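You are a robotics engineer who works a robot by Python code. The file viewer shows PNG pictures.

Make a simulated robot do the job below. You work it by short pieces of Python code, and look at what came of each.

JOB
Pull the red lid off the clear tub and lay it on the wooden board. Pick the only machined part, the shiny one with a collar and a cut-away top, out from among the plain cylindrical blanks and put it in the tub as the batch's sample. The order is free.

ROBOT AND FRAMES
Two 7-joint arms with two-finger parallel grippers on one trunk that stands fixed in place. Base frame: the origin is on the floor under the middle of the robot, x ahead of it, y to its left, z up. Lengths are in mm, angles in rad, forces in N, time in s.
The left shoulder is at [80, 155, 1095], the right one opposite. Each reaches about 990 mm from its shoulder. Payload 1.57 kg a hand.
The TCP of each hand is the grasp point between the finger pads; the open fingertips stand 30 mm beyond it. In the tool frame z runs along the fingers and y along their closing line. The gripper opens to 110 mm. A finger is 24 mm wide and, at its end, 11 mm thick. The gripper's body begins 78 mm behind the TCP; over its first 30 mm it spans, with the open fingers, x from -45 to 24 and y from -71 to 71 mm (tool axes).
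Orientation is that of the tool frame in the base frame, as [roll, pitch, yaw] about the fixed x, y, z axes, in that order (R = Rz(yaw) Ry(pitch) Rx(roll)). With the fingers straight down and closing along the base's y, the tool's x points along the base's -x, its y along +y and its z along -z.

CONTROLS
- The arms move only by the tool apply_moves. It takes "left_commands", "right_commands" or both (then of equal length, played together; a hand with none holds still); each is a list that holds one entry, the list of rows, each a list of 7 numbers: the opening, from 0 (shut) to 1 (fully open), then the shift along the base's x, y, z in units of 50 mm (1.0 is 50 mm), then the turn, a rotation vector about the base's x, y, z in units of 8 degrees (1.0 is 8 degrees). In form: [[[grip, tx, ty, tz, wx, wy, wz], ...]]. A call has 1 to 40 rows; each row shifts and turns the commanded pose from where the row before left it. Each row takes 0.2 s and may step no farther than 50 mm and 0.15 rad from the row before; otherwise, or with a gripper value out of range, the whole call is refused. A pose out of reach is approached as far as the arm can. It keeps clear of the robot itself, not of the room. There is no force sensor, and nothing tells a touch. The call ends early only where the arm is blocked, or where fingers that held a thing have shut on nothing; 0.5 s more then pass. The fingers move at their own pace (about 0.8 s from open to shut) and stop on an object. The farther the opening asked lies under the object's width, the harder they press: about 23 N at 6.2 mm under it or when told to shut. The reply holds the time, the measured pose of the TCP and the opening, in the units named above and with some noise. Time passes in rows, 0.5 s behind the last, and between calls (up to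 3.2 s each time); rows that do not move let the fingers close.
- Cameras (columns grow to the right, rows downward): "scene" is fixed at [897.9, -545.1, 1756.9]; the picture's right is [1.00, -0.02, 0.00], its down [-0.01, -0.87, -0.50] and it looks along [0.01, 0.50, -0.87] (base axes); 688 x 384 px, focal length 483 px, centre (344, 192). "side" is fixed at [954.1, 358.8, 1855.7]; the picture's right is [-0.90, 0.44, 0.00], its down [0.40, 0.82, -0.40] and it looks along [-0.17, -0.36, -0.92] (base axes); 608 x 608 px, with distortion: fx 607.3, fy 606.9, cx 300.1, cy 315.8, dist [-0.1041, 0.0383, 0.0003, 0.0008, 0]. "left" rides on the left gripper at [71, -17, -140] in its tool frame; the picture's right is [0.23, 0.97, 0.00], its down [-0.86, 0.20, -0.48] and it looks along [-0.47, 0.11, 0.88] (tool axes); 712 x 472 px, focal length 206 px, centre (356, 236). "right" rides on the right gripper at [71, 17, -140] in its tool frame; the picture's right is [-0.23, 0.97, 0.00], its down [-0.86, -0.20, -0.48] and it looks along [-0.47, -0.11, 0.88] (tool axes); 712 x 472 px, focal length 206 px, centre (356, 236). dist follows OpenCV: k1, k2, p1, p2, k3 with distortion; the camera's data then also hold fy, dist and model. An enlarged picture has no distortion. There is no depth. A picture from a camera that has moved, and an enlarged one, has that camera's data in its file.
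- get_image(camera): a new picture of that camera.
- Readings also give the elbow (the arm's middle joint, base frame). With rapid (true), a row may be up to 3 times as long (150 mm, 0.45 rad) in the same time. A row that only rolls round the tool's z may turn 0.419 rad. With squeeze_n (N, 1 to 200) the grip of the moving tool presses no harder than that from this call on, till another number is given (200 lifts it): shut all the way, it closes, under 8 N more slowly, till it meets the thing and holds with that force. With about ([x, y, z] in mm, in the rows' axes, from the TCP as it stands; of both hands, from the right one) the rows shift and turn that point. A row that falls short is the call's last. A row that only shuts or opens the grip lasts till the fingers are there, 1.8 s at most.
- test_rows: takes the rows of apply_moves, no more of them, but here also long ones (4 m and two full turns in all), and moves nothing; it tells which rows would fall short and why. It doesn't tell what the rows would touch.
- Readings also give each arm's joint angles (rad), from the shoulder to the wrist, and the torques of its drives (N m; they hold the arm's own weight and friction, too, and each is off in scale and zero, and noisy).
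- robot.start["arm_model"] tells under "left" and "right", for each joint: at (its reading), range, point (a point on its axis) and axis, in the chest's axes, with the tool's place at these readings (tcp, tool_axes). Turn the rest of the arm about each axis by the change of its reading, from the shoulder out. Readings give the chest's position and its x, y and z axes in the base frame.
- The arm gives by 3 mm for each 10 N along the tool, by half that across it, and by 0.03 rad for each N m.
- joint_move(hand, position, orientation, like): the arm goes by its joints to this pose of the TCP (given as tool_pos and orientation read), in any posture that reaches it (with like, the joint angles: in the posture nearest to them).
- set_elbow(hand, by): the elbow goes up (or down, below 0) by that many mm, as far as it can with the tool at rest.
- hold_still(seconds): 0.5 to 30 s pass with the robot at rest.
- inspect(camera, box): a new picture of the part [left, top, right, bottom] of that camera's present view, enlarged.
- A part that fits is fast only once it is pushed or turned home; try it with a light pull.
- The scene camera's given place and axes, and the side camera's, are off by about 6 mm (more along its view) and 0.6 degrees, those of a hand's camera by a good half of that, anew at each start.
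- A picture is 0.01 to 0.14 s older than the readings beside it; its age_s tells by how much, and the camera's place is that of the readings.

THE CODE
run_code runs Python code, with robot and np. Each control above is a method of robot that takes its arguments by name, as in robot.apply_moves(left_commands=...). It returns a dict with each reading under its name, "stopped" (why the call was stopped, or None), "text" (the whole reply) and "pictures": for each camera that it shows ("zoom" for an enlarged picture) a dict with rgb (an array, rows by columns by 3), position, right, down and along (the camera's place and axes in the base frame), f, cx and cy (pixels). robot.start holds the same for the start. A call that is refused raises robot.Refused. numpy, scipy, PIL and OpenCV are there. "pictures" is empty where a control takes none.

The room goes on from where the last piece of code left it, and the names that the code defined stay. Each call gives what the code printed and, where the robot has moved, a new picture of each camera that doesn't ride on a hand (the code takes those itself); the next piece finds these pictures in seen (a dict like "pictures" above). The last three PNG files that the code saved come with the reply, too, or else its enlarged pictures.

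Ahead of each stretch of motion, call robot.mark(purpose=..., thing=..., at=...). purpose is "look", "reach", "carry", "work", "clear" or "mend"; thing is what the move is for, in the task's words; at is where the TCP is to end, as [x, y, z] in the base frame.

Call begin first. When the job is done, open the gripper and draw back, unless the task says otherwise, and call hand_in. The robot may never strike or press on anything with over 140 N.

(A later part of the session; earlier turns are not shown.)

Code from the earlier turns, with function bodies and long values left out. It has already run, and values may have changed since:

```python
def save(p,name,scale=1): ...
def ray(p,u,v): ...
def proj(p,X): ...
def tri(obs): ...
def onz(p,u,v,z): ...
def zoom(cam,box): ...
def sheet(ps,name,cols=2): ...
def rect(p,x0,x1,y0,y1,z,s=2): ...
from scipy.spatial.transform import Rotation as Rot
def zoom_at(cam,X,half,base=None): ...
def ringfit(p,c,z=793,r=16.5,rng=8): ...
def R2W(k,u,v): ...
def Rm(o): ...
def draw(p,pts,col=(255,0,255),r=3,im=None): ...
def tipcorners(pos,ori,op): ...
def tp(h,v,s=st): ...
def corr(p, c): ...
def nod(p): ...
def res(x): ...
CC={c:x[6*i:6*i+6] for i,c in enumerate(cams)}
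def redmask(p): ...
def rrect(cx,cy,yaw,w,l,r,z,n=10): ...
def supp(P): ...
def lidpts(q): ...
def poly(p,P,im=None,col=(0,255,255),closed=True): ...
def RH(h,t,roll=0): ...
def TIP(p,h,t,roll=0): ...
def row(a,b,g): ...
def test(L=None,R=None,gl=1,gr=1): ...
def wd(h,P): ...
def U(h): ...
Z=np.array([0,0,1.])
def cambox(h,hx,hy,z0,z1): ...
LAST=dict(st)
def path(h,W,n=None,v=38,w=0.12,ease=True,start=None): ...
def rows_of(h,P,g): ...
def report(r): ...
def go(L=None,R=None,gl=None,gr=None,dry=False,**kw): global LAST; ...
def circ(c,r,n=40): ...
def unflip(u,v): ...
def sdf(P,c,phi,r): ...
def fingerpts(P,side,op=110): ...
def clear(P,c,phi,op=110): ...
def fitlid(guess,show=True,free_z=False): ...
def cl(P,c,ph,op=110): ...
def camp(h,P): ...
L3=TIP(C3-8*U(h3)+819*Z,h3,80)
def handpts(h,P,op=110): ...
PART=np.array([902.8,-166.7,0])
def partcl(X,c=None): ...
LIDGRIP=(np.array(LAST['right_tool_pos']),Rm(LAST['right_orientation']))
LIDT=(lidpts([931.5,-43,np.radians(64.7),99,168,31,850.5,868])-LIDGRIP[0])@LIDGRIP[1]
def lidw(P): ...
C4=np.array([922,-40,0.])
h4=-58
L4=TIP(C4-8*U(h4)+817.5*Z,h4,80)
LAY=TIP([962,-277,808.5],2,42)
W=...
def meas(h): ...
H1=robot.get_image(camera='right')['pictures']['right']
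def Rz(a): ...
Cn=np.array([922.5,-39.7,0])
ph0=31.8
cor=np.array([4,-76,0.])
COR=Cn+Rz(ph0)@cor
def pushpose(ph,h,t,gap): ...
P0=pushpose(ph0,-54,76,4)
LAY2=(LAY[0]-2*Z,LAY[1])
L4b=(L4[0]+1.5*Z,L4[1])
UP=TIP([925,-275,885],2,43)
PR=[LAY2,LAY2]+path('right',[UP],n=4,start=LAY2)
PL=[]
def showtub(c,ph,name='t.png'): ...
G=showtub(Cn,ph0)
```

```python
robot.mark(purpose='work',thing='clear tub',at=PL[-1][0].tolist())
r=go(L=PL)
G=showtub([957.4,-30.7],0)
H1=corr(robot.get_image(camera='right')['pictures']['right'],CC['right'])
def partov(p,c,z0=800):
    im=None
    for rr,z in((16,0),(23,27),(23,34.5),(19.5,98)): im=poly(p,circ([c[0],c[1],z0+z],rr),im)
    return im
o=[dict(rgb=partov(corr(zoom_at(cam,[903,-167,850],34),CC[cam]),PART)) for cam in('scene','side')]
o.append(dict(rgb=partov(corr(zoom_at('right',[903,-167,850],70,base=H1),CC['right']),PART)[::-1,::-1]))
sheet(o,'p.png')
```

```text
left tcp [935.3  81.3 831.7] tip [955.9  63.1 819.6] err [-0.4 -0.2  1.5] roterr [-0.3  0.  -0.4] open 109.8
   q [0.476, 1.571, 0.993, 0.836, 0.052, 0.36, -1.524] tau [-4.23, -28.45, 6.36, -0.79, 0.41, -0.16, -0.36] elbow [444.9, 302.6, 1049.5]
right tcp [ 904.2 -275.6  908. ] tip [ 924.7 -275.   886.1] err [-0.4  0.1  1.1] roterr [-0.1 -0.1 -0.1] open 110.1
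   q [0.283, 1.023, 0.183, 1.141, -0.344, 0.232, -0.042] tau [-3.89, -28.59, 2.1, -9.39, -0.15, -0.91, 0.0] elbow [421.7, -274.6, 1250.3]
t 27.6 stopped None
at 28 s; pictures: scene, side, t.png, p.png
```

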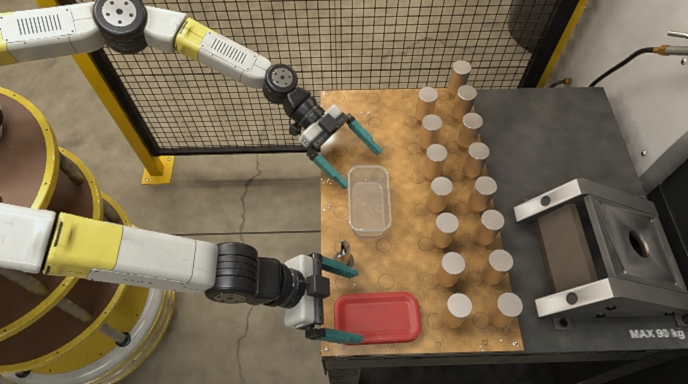

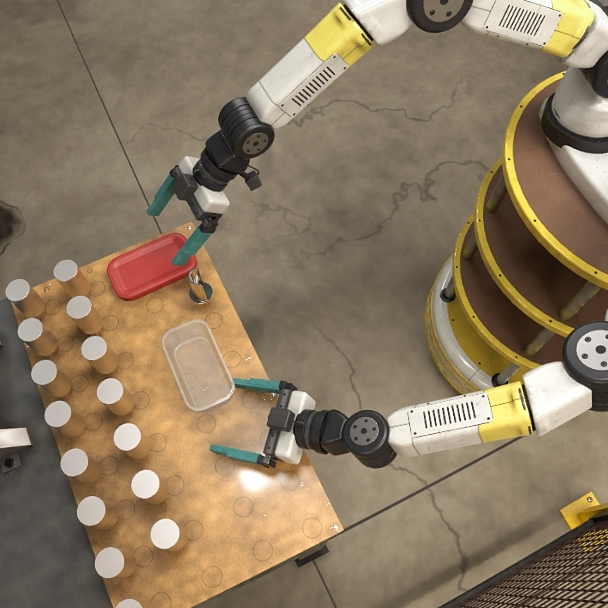

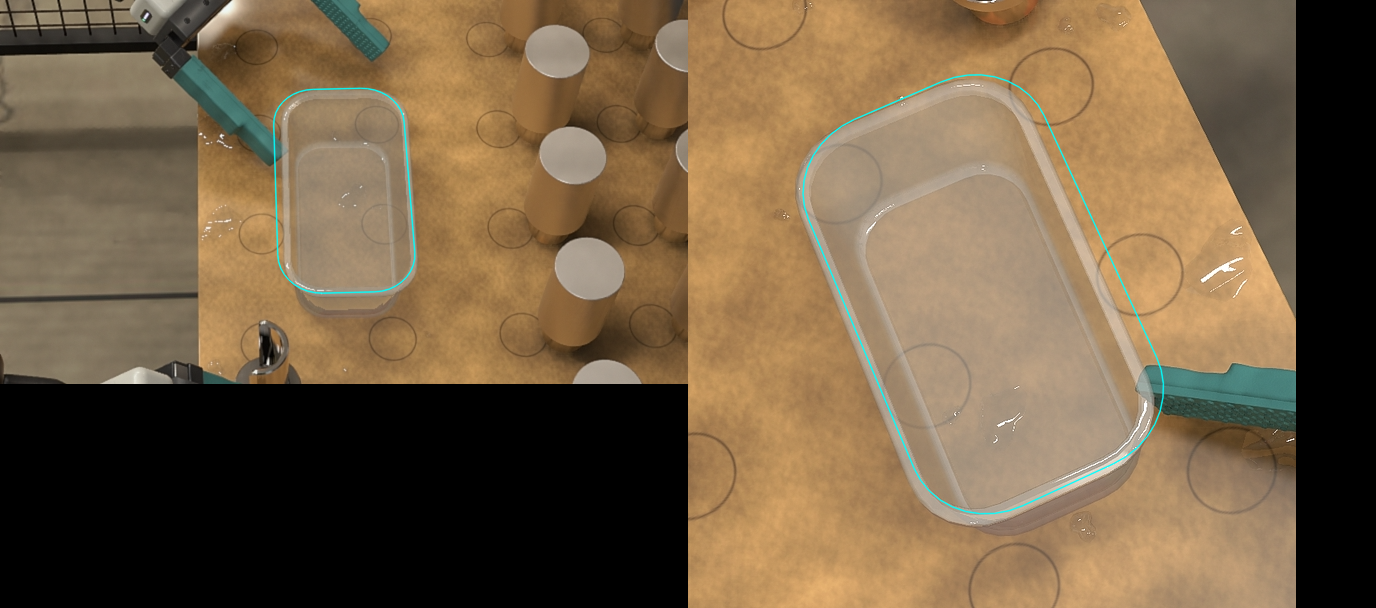

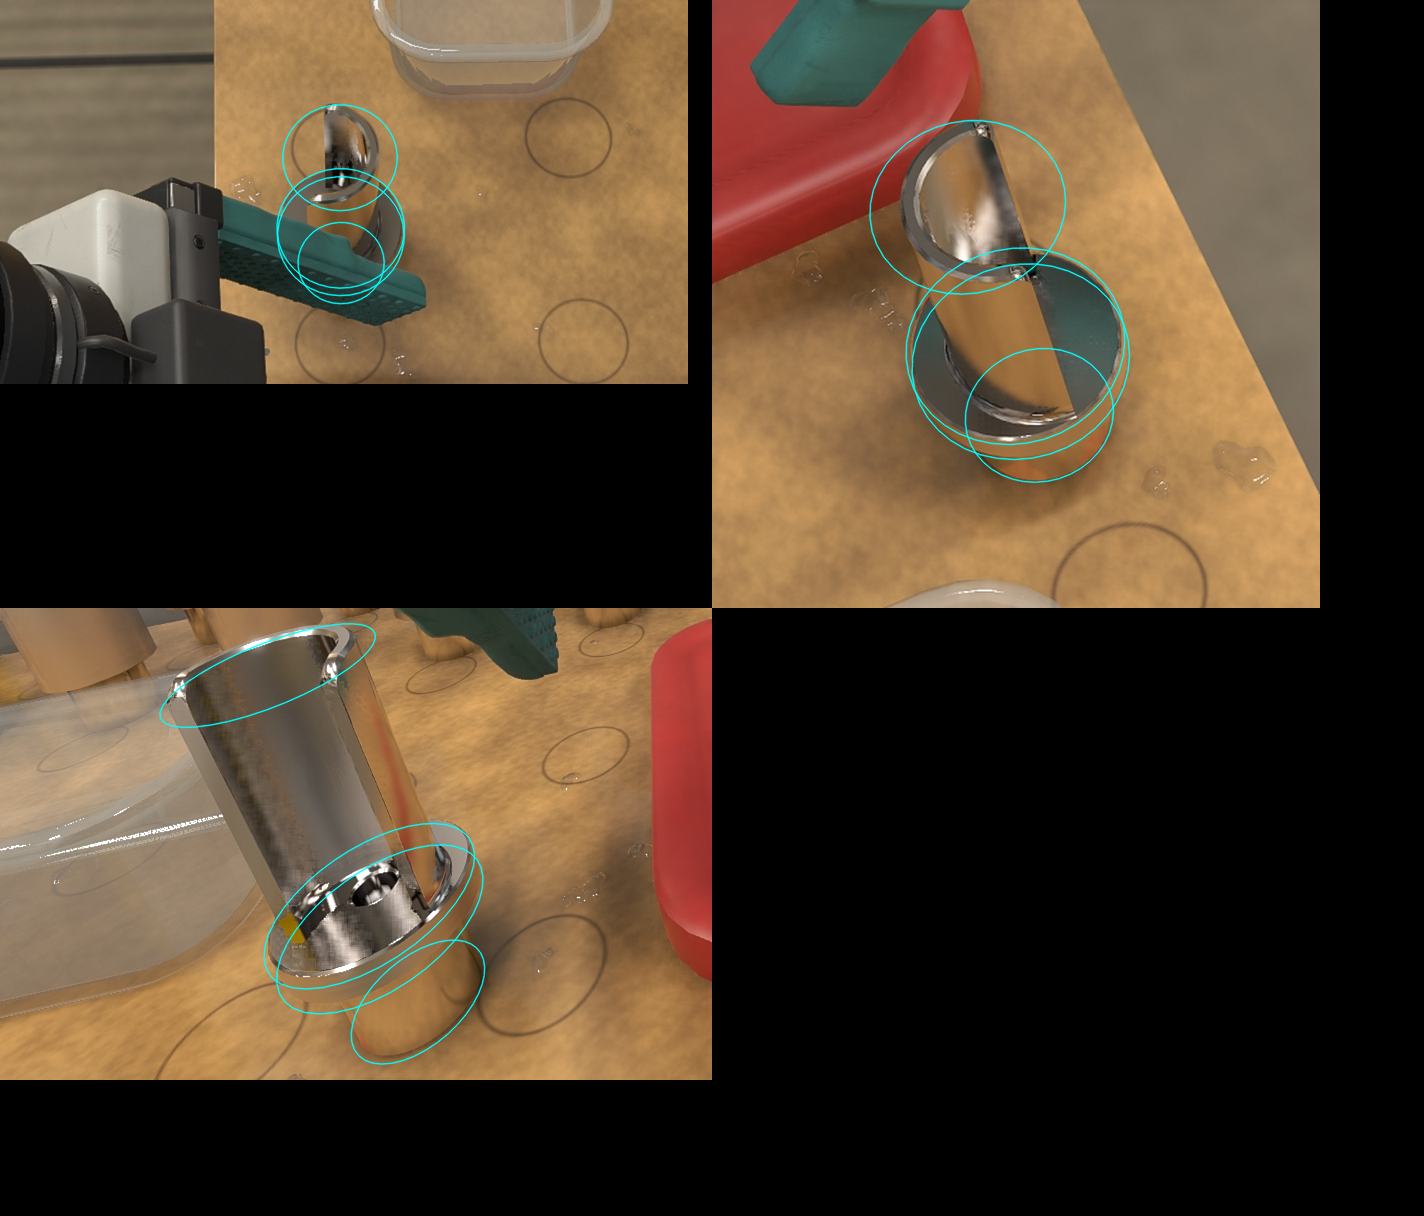

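```python
Rg=RH(-9,45);XG=np.array([897,-164.9,873.])
GP=(XG-8*Rg[:,2],Rg)
W=[TIP([878,-250,920],-1,44),TIP([860,-180,918],-8,45),(GP[0]-45*Rg[:,2],Rg),GP]
PR=path('right',W,n=11);gr=[.9,.8,.7]+[.66]*8
print([partcl(handpts('right',b,g*110),np.array([899,-165.5,0])) for b,g in zip(PR,gr)],[partcl(handpts('right',b,110),np.array([899,-165.5,0])) for b,g in zip(PR,gr)])
LB=TIP([830,190,910],-35,60)
PL=path('left',[TIP([922,93,832],-41,65),LB],n=8);PL+=[LB]*3
TUB=np.array([960.5,-29.5,0])
print([cl(p,TUB,0)[0] for p in PL[:4]])
X=handpts('right',GP,73);print('tub cl',np.maximum(sdf(X,TUB,0,29),X[:,2]-863).min())
go(L=PL,R=PR,gr=gr,dry=True)
```

```text
[23.2, 24.1, 26.8, 24.1, 18.7, 22.5, 23.2, 15.1, 11.8, 11.4, 13.0] [17.7, 13.6, 14.9, 15.5, 18.0, 27.4, 34.4, 32.9, 30.5, 30.1, 31.7]
[(11.8, 30.0, 12.0, 11.9), (30.9, 30.0, 21.8, 18.9), (54.2, 30.0, 46.2, 29.3), (81.5, 30.0, 73.5, 43.0)]
tub cl 15.000316940808979
TEST 11 every row is in reach
at 28 s; pictures: scene, side
```

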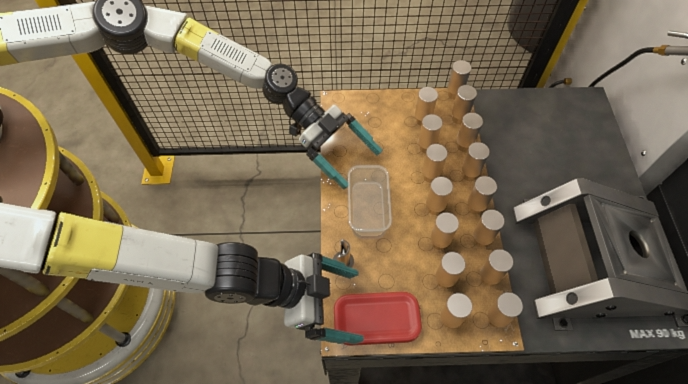

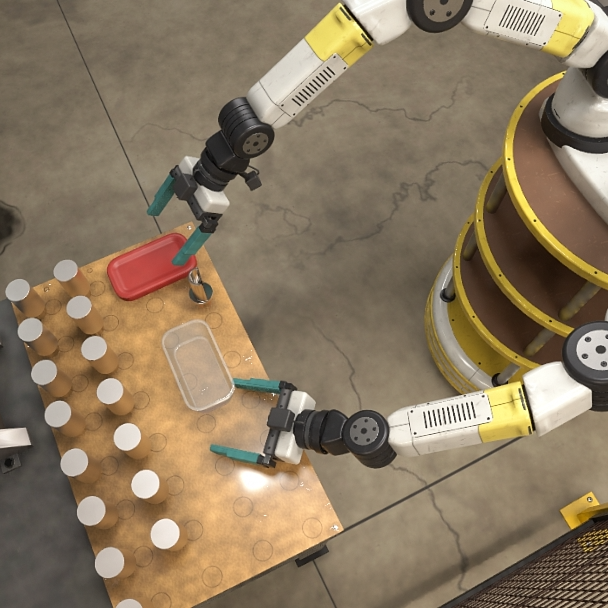

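```python
robot.mark(purpose='reach',thing='machined part',at=GP[0].tolist())
r=go(L=PL,R=PR,gr=gr)
H1=corr(robot.get_image(camera='right')['pictures']['right'],CC['right'])
o=[corr(zoom_at(cam,[903,-167,850],45),CC[cam]) for cam in('scene','side')]
H2=corr(zoom('right',[250,90,460,290]),CC['right'])
M=meas('right')
o.append(dict(rgb=draw(H2,[M[0]+M[1]@np.array([x,y,8+x]) for x in(-12,0,12) for y in(-18.5,0,18.5)])[::-1,::-1]))
sheet(o,'p.png')
```

```text
left tcp [808.4 204.4 928.1] tip [829.7 189.4 913.2] err [-0.3 -0.5  3.1] roterr [-0.3  0.  -0.1] open 109.8
   q [0.883, 1.119, 0.946, 1.574, 0.108, 0.127, -1.377] tau [-2.85, -24.18, 7.83, -1.97, 0.17, -0.47, -0.36] elbow [334.7, 434.5, 1204.5]
right tcp [ 888.8 -163.3  880.2] tip [ 909.7 -166.5  858.9] err [-2.6  0.7  1.5] roterr [-0.   0.1  0.4] open 72.7
   q [-0.236, 1.068, -0.391, 1.295, -0.096, 0.051, 0.356] tau [-3.98, -27.04, -2.7, -9.49, -0.25, -0.96, -0.06] elbow [434.9, -108.4, 1264.8]
t 30.7 stopped None
at 31 s; pictures: scene, side, p.png
```

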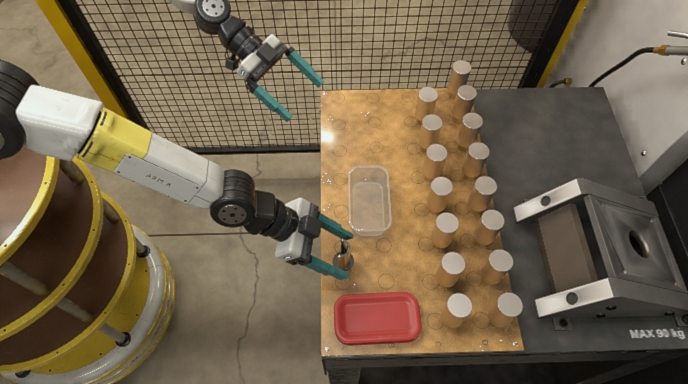

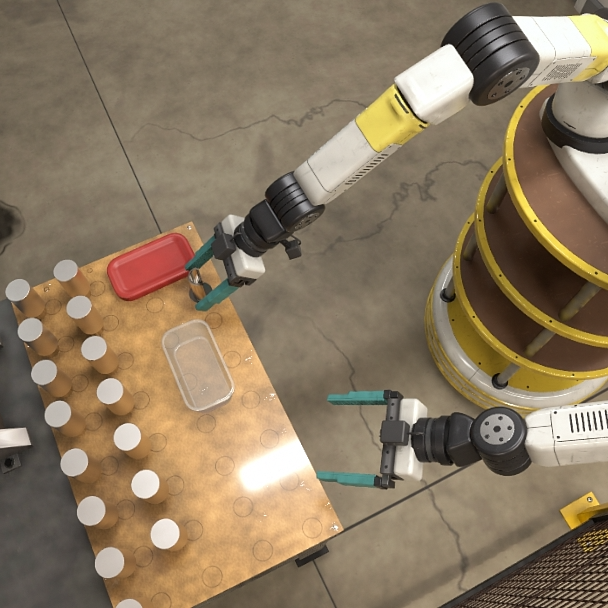

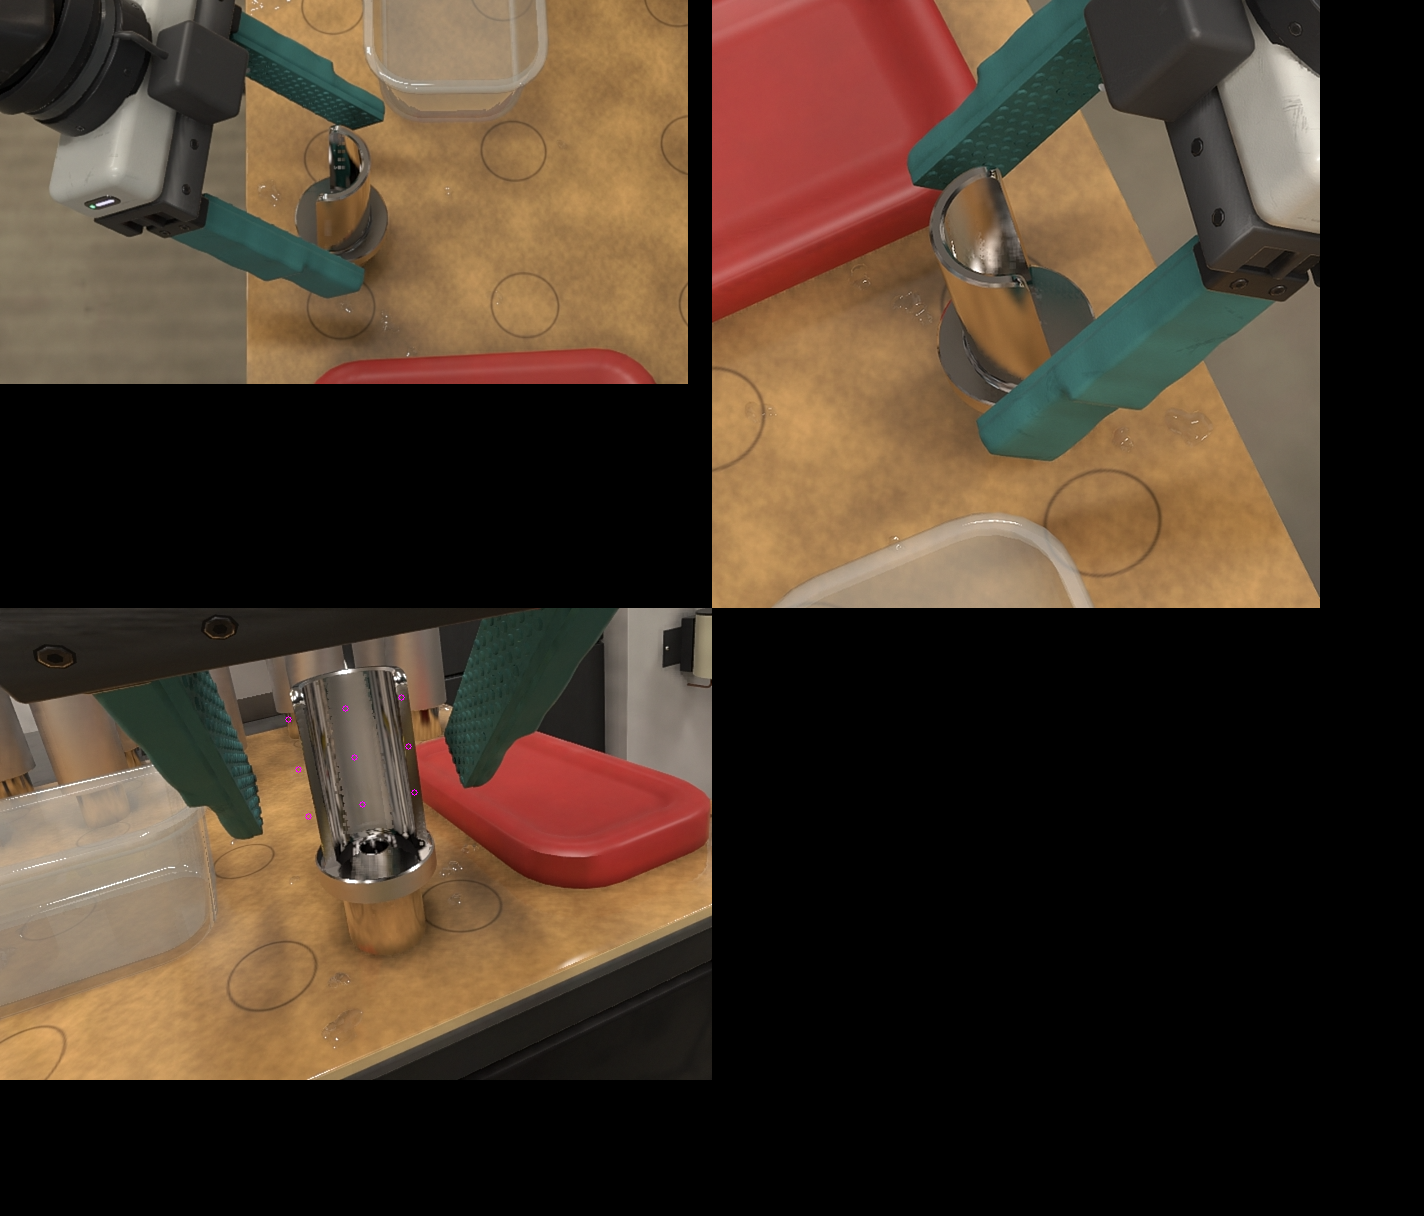

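```python
GP2=(GP[0]+np.array([2.5,-2,-1.5]),Rg)
r=go(R=[GP2,GP2],gr=[.6,0])
PG=meas('right')
o=[corr(zoom_at(cam,[903,-167,850],45),CC[cam]) for cam in('scene','side')]
HG=corr(zoom('right',[250,90,460,290]),CC['right'])
o.append(dict(rgb=partov(HG,PART)[::-1,::-1]))
sheet(o,'p.png')
G=showtub(TUB,0)
# floor of the tub
sheet([dict(rgb=poly(p,rrect(TUB[0],TUB[1],0,67,135,17,802.5))) for p in G],'f.png')
```

```text
left tcp [808.5 204.2 928. ] tip [829.8 189.2 913.1] err [-0.2 -0.7  3. ] roterr [-0.3  0.  -0.1] open 109.8
   q [0.881, 1.119, 0.946, 1.574, 0.108, 0.127, -1.377] tau [-3.07, -24.21, 8.25, -1.74, 0.23, -0.37, -0.38] elbow [334.7, 434.5, 1204.5]
right tcp [ 893.2 -165.8  878.7] tip [ 914.2 -169.2  857.5] err [-0.7  0.2  1.5] roterr [-0.2 -0.1 -0.1] open 36.7
   q [-0.236, 1.08, -0.4, 1.279, -0.091, 0.052, 0.363] tau [-3.99, -27.17, -3.35, -9.62, -0.23, -0.86, -0.02] elbow [434.8, -109.8, 1256.4]
t 32.0 stopped None
at 32 s; pictures: scene, side, p.png, t.png, f.png
```

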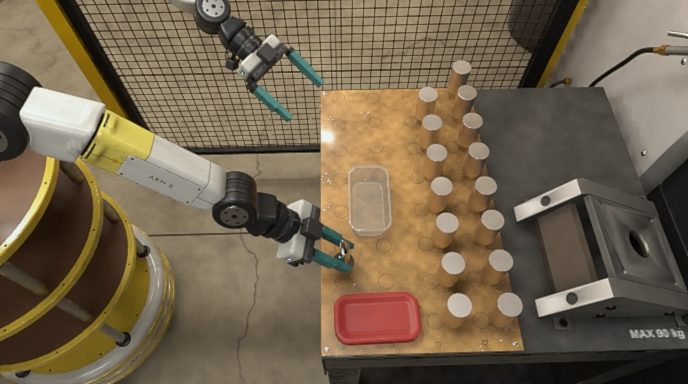

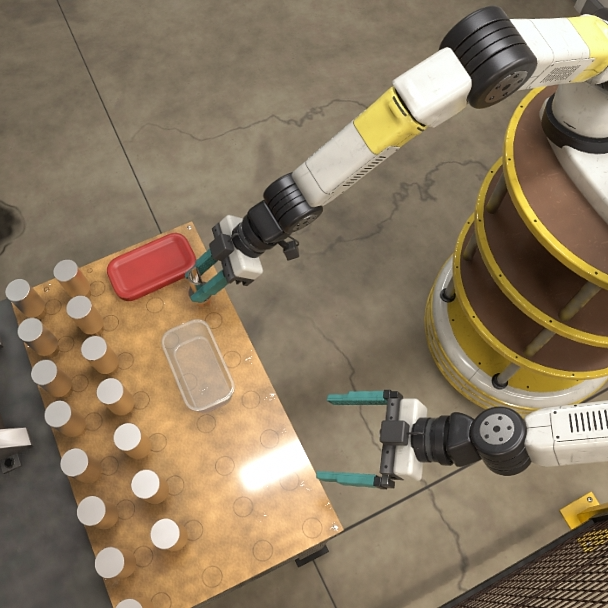

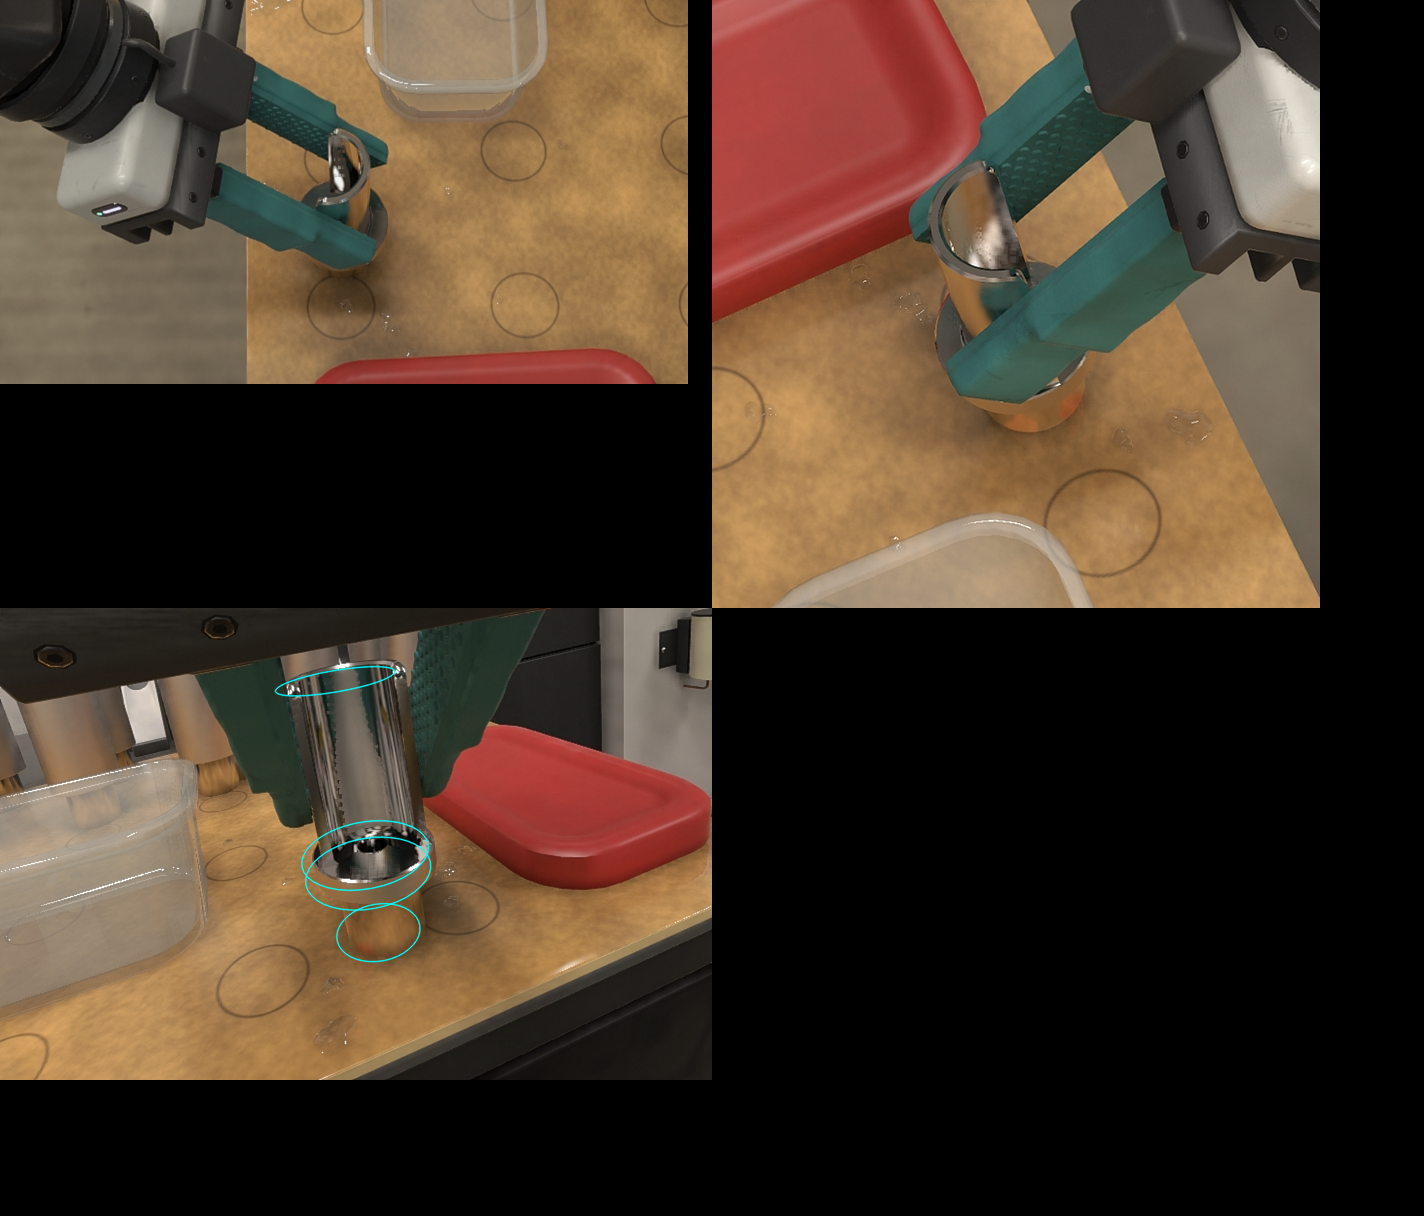

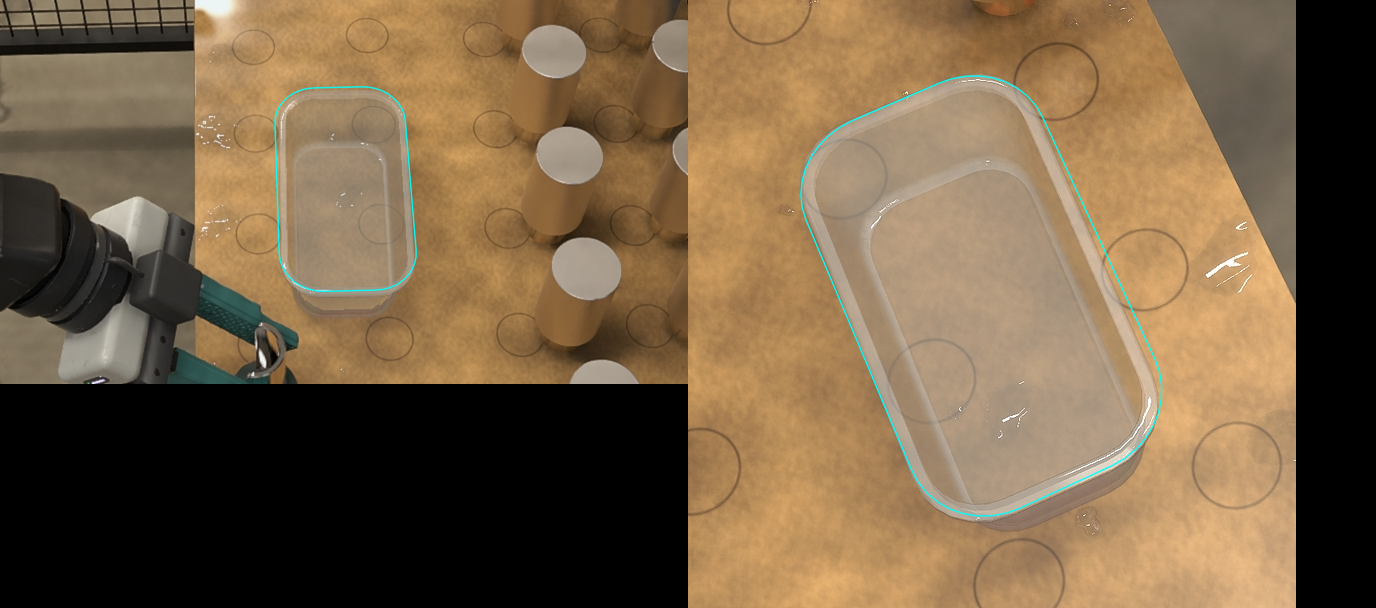

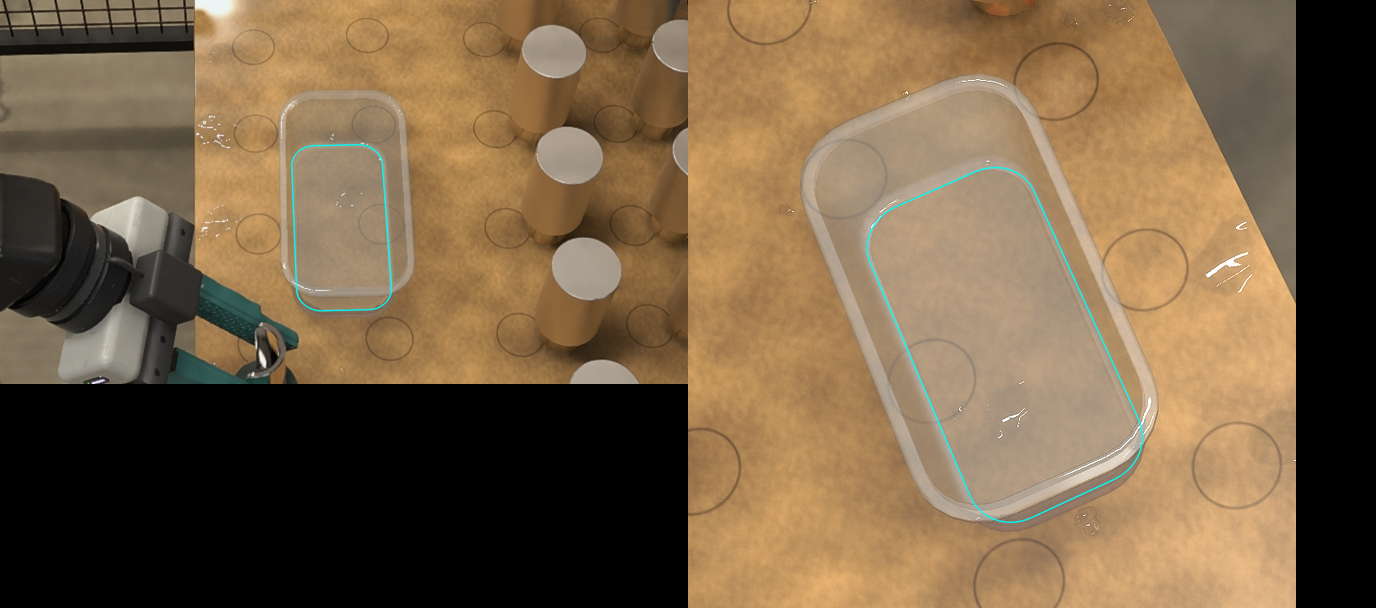

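```python
dxy=np.array([960.5,-30,0])-np.array([903.5,-168.5,0])
def at(f,dz): return (GP2[0]+f*dxy+dz*Z,Rg)
W=[at(0,35),at(.14,78),at(.5,90),at(.9,80),at(1,50),at(1,12)]
PR=[at(0,8)]+path('right',W,n=12,start=at(0,8))+[at(1,6)]
for b in PR:
    c=np.array([903.5,-168.5,800])+b[0]-GP2[0]
    X=np.vstack([circ(c,16),circ(c+27*Z,23),handpts('right',b,37)])
    print(c,round(float(np.hypot(np.maximum(np.abs(sdf(X,TUB,0,np.interp(X[:,2],[805,860],[18,25])))-3,0),np.maximum(X[:,2]-862,0)).min()),1),wd('right',b))
robot.mark(purpose='carry',thing='machined part',at=PR[-1][0].tolist())
r=go(R=PR)
print('dz from pick',meas('right')[0]-PG[0])
o=[corr(zoom_at(cam,[960,-30,850],55),CC[cam]) for cam in('scene','side')]
H2=corr(zoom('right',[250,90,460,290]),CC['right'])
o+=[dict(rgb=HG['rgb'][::-1,::-1]),dict(rgb=H2['rgb'][::-1,::-1])]
sheet(o,'p.png')
H1=robot.get_image(camera='left')['pictures']['left']
HL=corr(zoom_at('left',[960,-30,845],45,base=H1),CC['left']);save(HL['rgb'][::-1,::-1],'l.png',1.5)
```

```text
[ 903.5 -168.5  808. ] 36.4 646.0
[ 903.5 -168.5  823.9] 39.9 645.3
[ 903.7 -168.   840.9] 45.6 645.1
[ 906.5 -161.1  862.2] 44.7 648.4
[ 911.9 -148.1  878.6] 34.8 654.9
[ 921.  -126.   886.6] 25.5 666.0
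[932.4 -98.2 890. ] 28.0 680.5
[944.  -70.  887.5] 26.3 696.0
[953.5 -46.9 881.5] 25.3 709.1
[958.9 -33.8 865.9] 21.8 716.5
[960.5 -30.  845.1] 18.9 718.5
[960.5 -30.  828.1] 15.4 718.8
[960.5 -30.  812. ] 13.3 719.4
[960.5 -30.  806. ] 12.6 719.7
left tcp [808.5 204.2 928. ] tip [829.8 189.2 913.1] err [-0.2 -0.7  3. ] roterr [-0.3  0.  -0.1] open 109.8
   q [0.881, 1.119, 0.946, 1.574, 0.108, 0.126, -1.377] tau [-3.01, -24.06, 7.96, -1.8, 0.14, -0.38, -0.38] elbow [334.7, 434.5, 1204.5]
right tcp [947.5 -27.1 885. ] tip [968.5 -30.5 863.8] err [-3.4  0.4  1.8] roterr [-0.3 -0.  -0.1] open 36.7
   q [-0.379, 1.318, -0.476, 0.805, -0.138, 0.379, 0.618] tau [-4.61, -30.98, -3.37, -10.86, -0.44, -0.89, -0.04] elbow [444.8, -41.4, 1178.7]
t 35.3 stopped None
dz from pick [ 54.3 138.7   6.3]
at 35 s; pictures: scene, side, p.png, l.png
```

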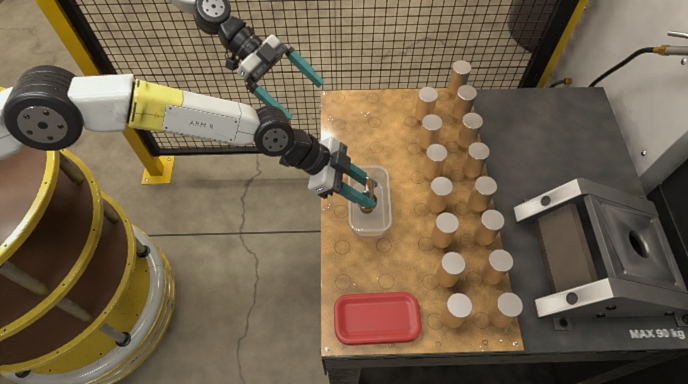

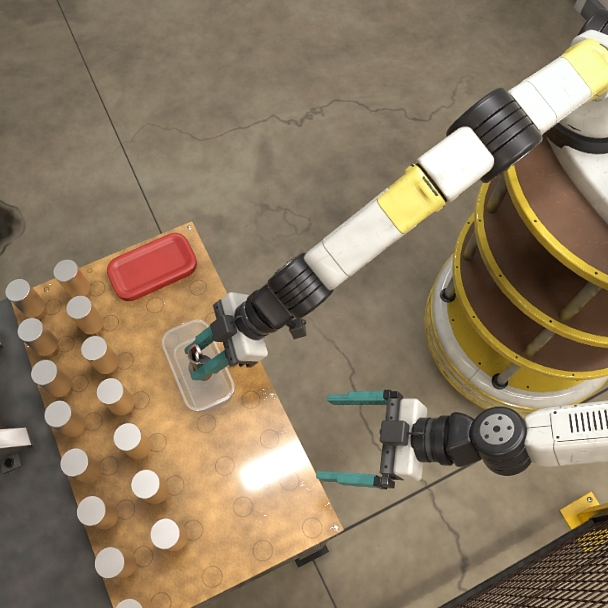

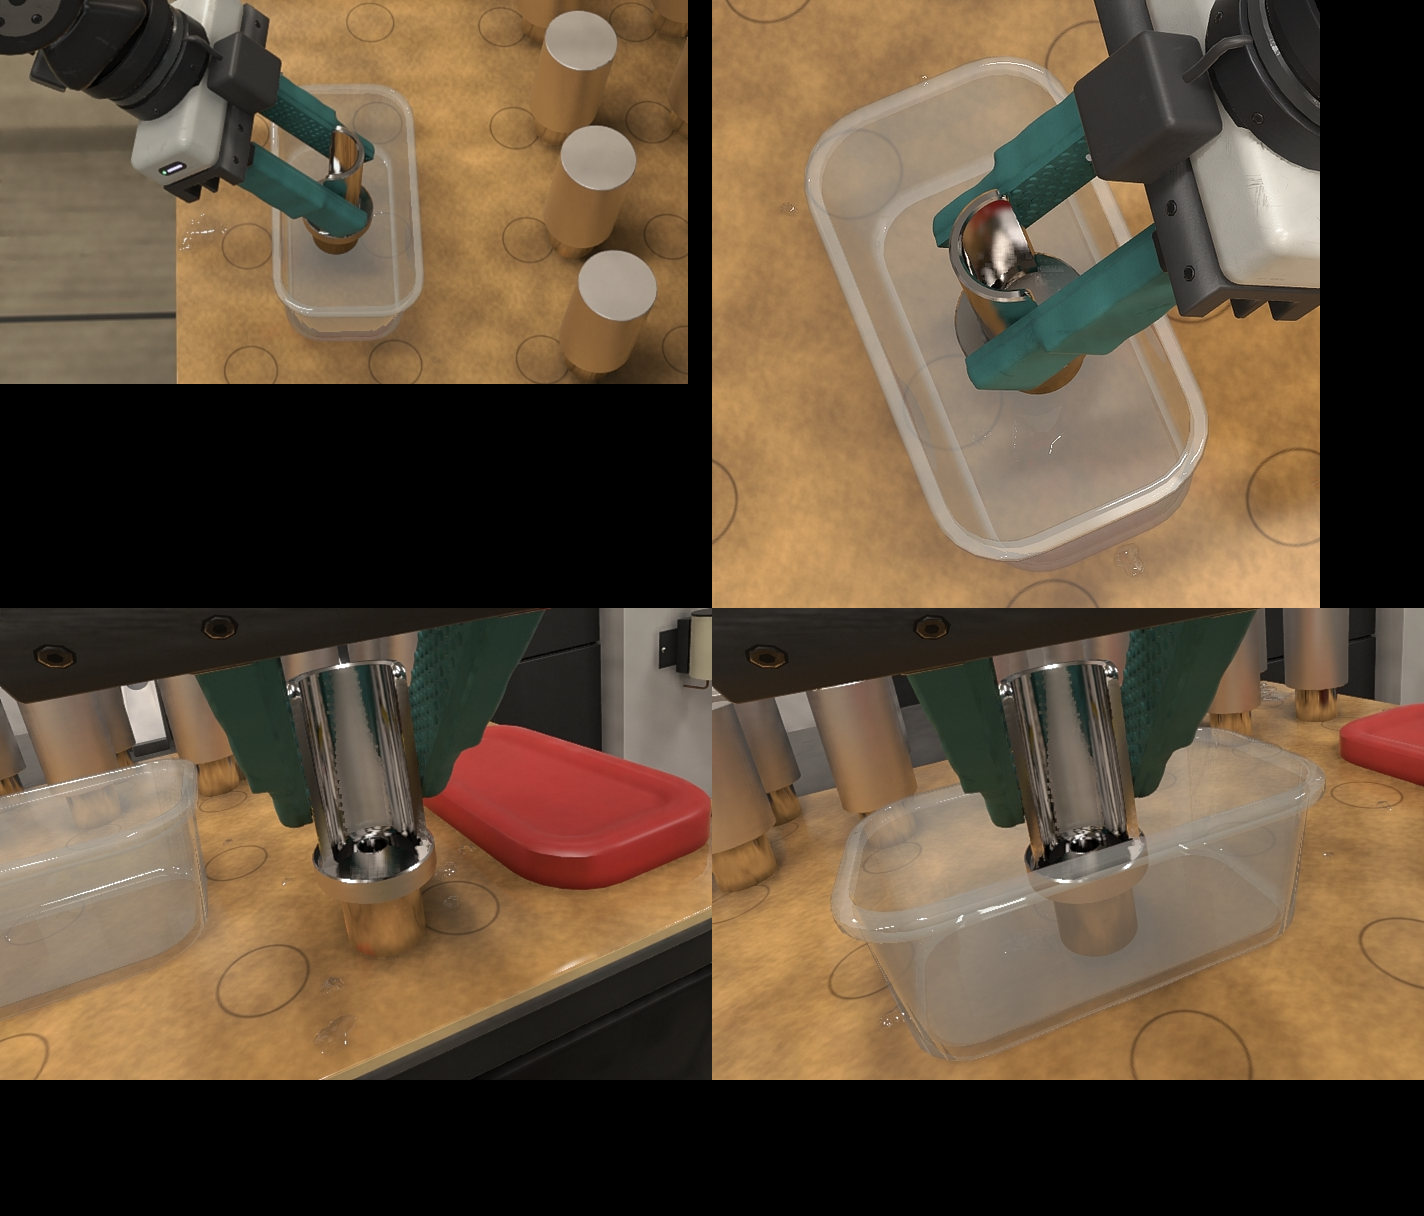

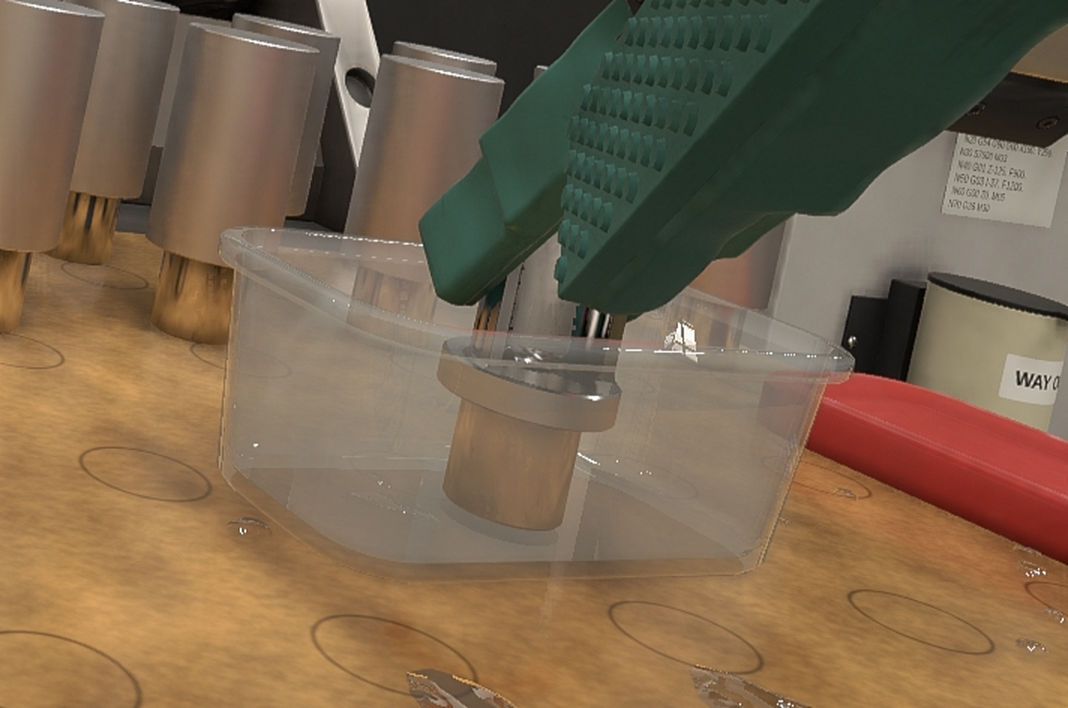

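```python
DN=(at(1,2.7)[0]+np.array([1,0,0]),Rg)
r=go(R=[DN])
print('dz from pick',meas('right')[0]-PG[0])
HL=zoom_at('left',[960,-30,845],45,base=H1)
END=(DN[0]-170*Rg[:,2]+np.array([0,-50,0]),RH(-3,45))
robot.mark(purpose='clear',thing='machined part',at=END[0].tolist())
PR=[DN]+path('right',[(DN[0]-55*Rg[:,2],Rg),END],n=7)
r=go(R=PR,gr=[.62]*4+[.8,1,1,1])
o=[corr(zoom_at(cam,[960,-30,850],55),CC[cam]) for cam in('scene','side')]
HL2=zoom_at('left',[960,-30,845],45,base=H1)
o+=[dict(rgb=HL['rgb'][::-1,::-1]),dict(rgb=HL2['rgb'][::-1,::-1])]
sheet(o,'p.png')
q=fitlid([964,-277,92,809],free_z=True)
save(robot.get_image(camera='right')['pictures']['right']['rgb'][::-1,::-1],'r.png',2)
```

```text
left tcp [808.4 204.3 928. ] tip [829.7 189.3 913.1] err [-0.3 -0.6  3. ] roterr [-0.3  0.  -0.1] open 109.8
   q [0.881, 1.119, 0.946, 1.574, 0.108, 0.126, -1.377] tau [-3.26, -23.68, 7.88, -1.4, 0.13, -0.31, -0.4] elbow [334.7, 434.5, 1204.5]
right tcp [950.1 -28.9 882.8] tip [971.1 -32.3 861.6] err [-1.8 -1.4  2.9] roterr [-0.2 -0.1 -0.1] open 36.7
   q [-0.374, 1.326, -0.475, 0.785, -0.138, 0.386, 0.616] tau [-4.31, -29.02, -3.36, -9.1, -0.31, -0.68, 0.05] elbow [447.8, -40.7, 1173.6]
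t 35.7 stopped None
dz from pick [ 56.9 136.9   4.1]
left tcp [808.6 204.5 927.8] tip [829.9 189.5 912.9] err [-0.1 -0.4  2.8] roterr [-0.3  0.  -0.1] open 109.8
   q [0.881, 1.121, 0.944, 1.573, 0.108, 0.127, -1.377] tau [-3.57, -24.56, 7.91, -1.25, 0.11, -0.5, -0.44] elbow [335.8, 434.7, 1200.8]
right tcp [ 832.   -57.5 1001.4] tip [853.2 -58.7 980.2] err [-1.2  1.2  1.3] roterr [-0.1 -0.  -0. ] open 109.7
   q [-0.492, 0.803, -0.454, 1.52, -0.229, 0.133, 0.489] tau [-3.26, -23.5, -2.93, -9.88, -0.2, -0.76, 0.03] elbow [357.5, -64.5, 1358.3]
t 38.4 stopped None
lid [ 966.2 -277.    91.5    1. ] med res 1.66
at 38 s; pictures: scene, side, p.png, lid.png, r.png
```

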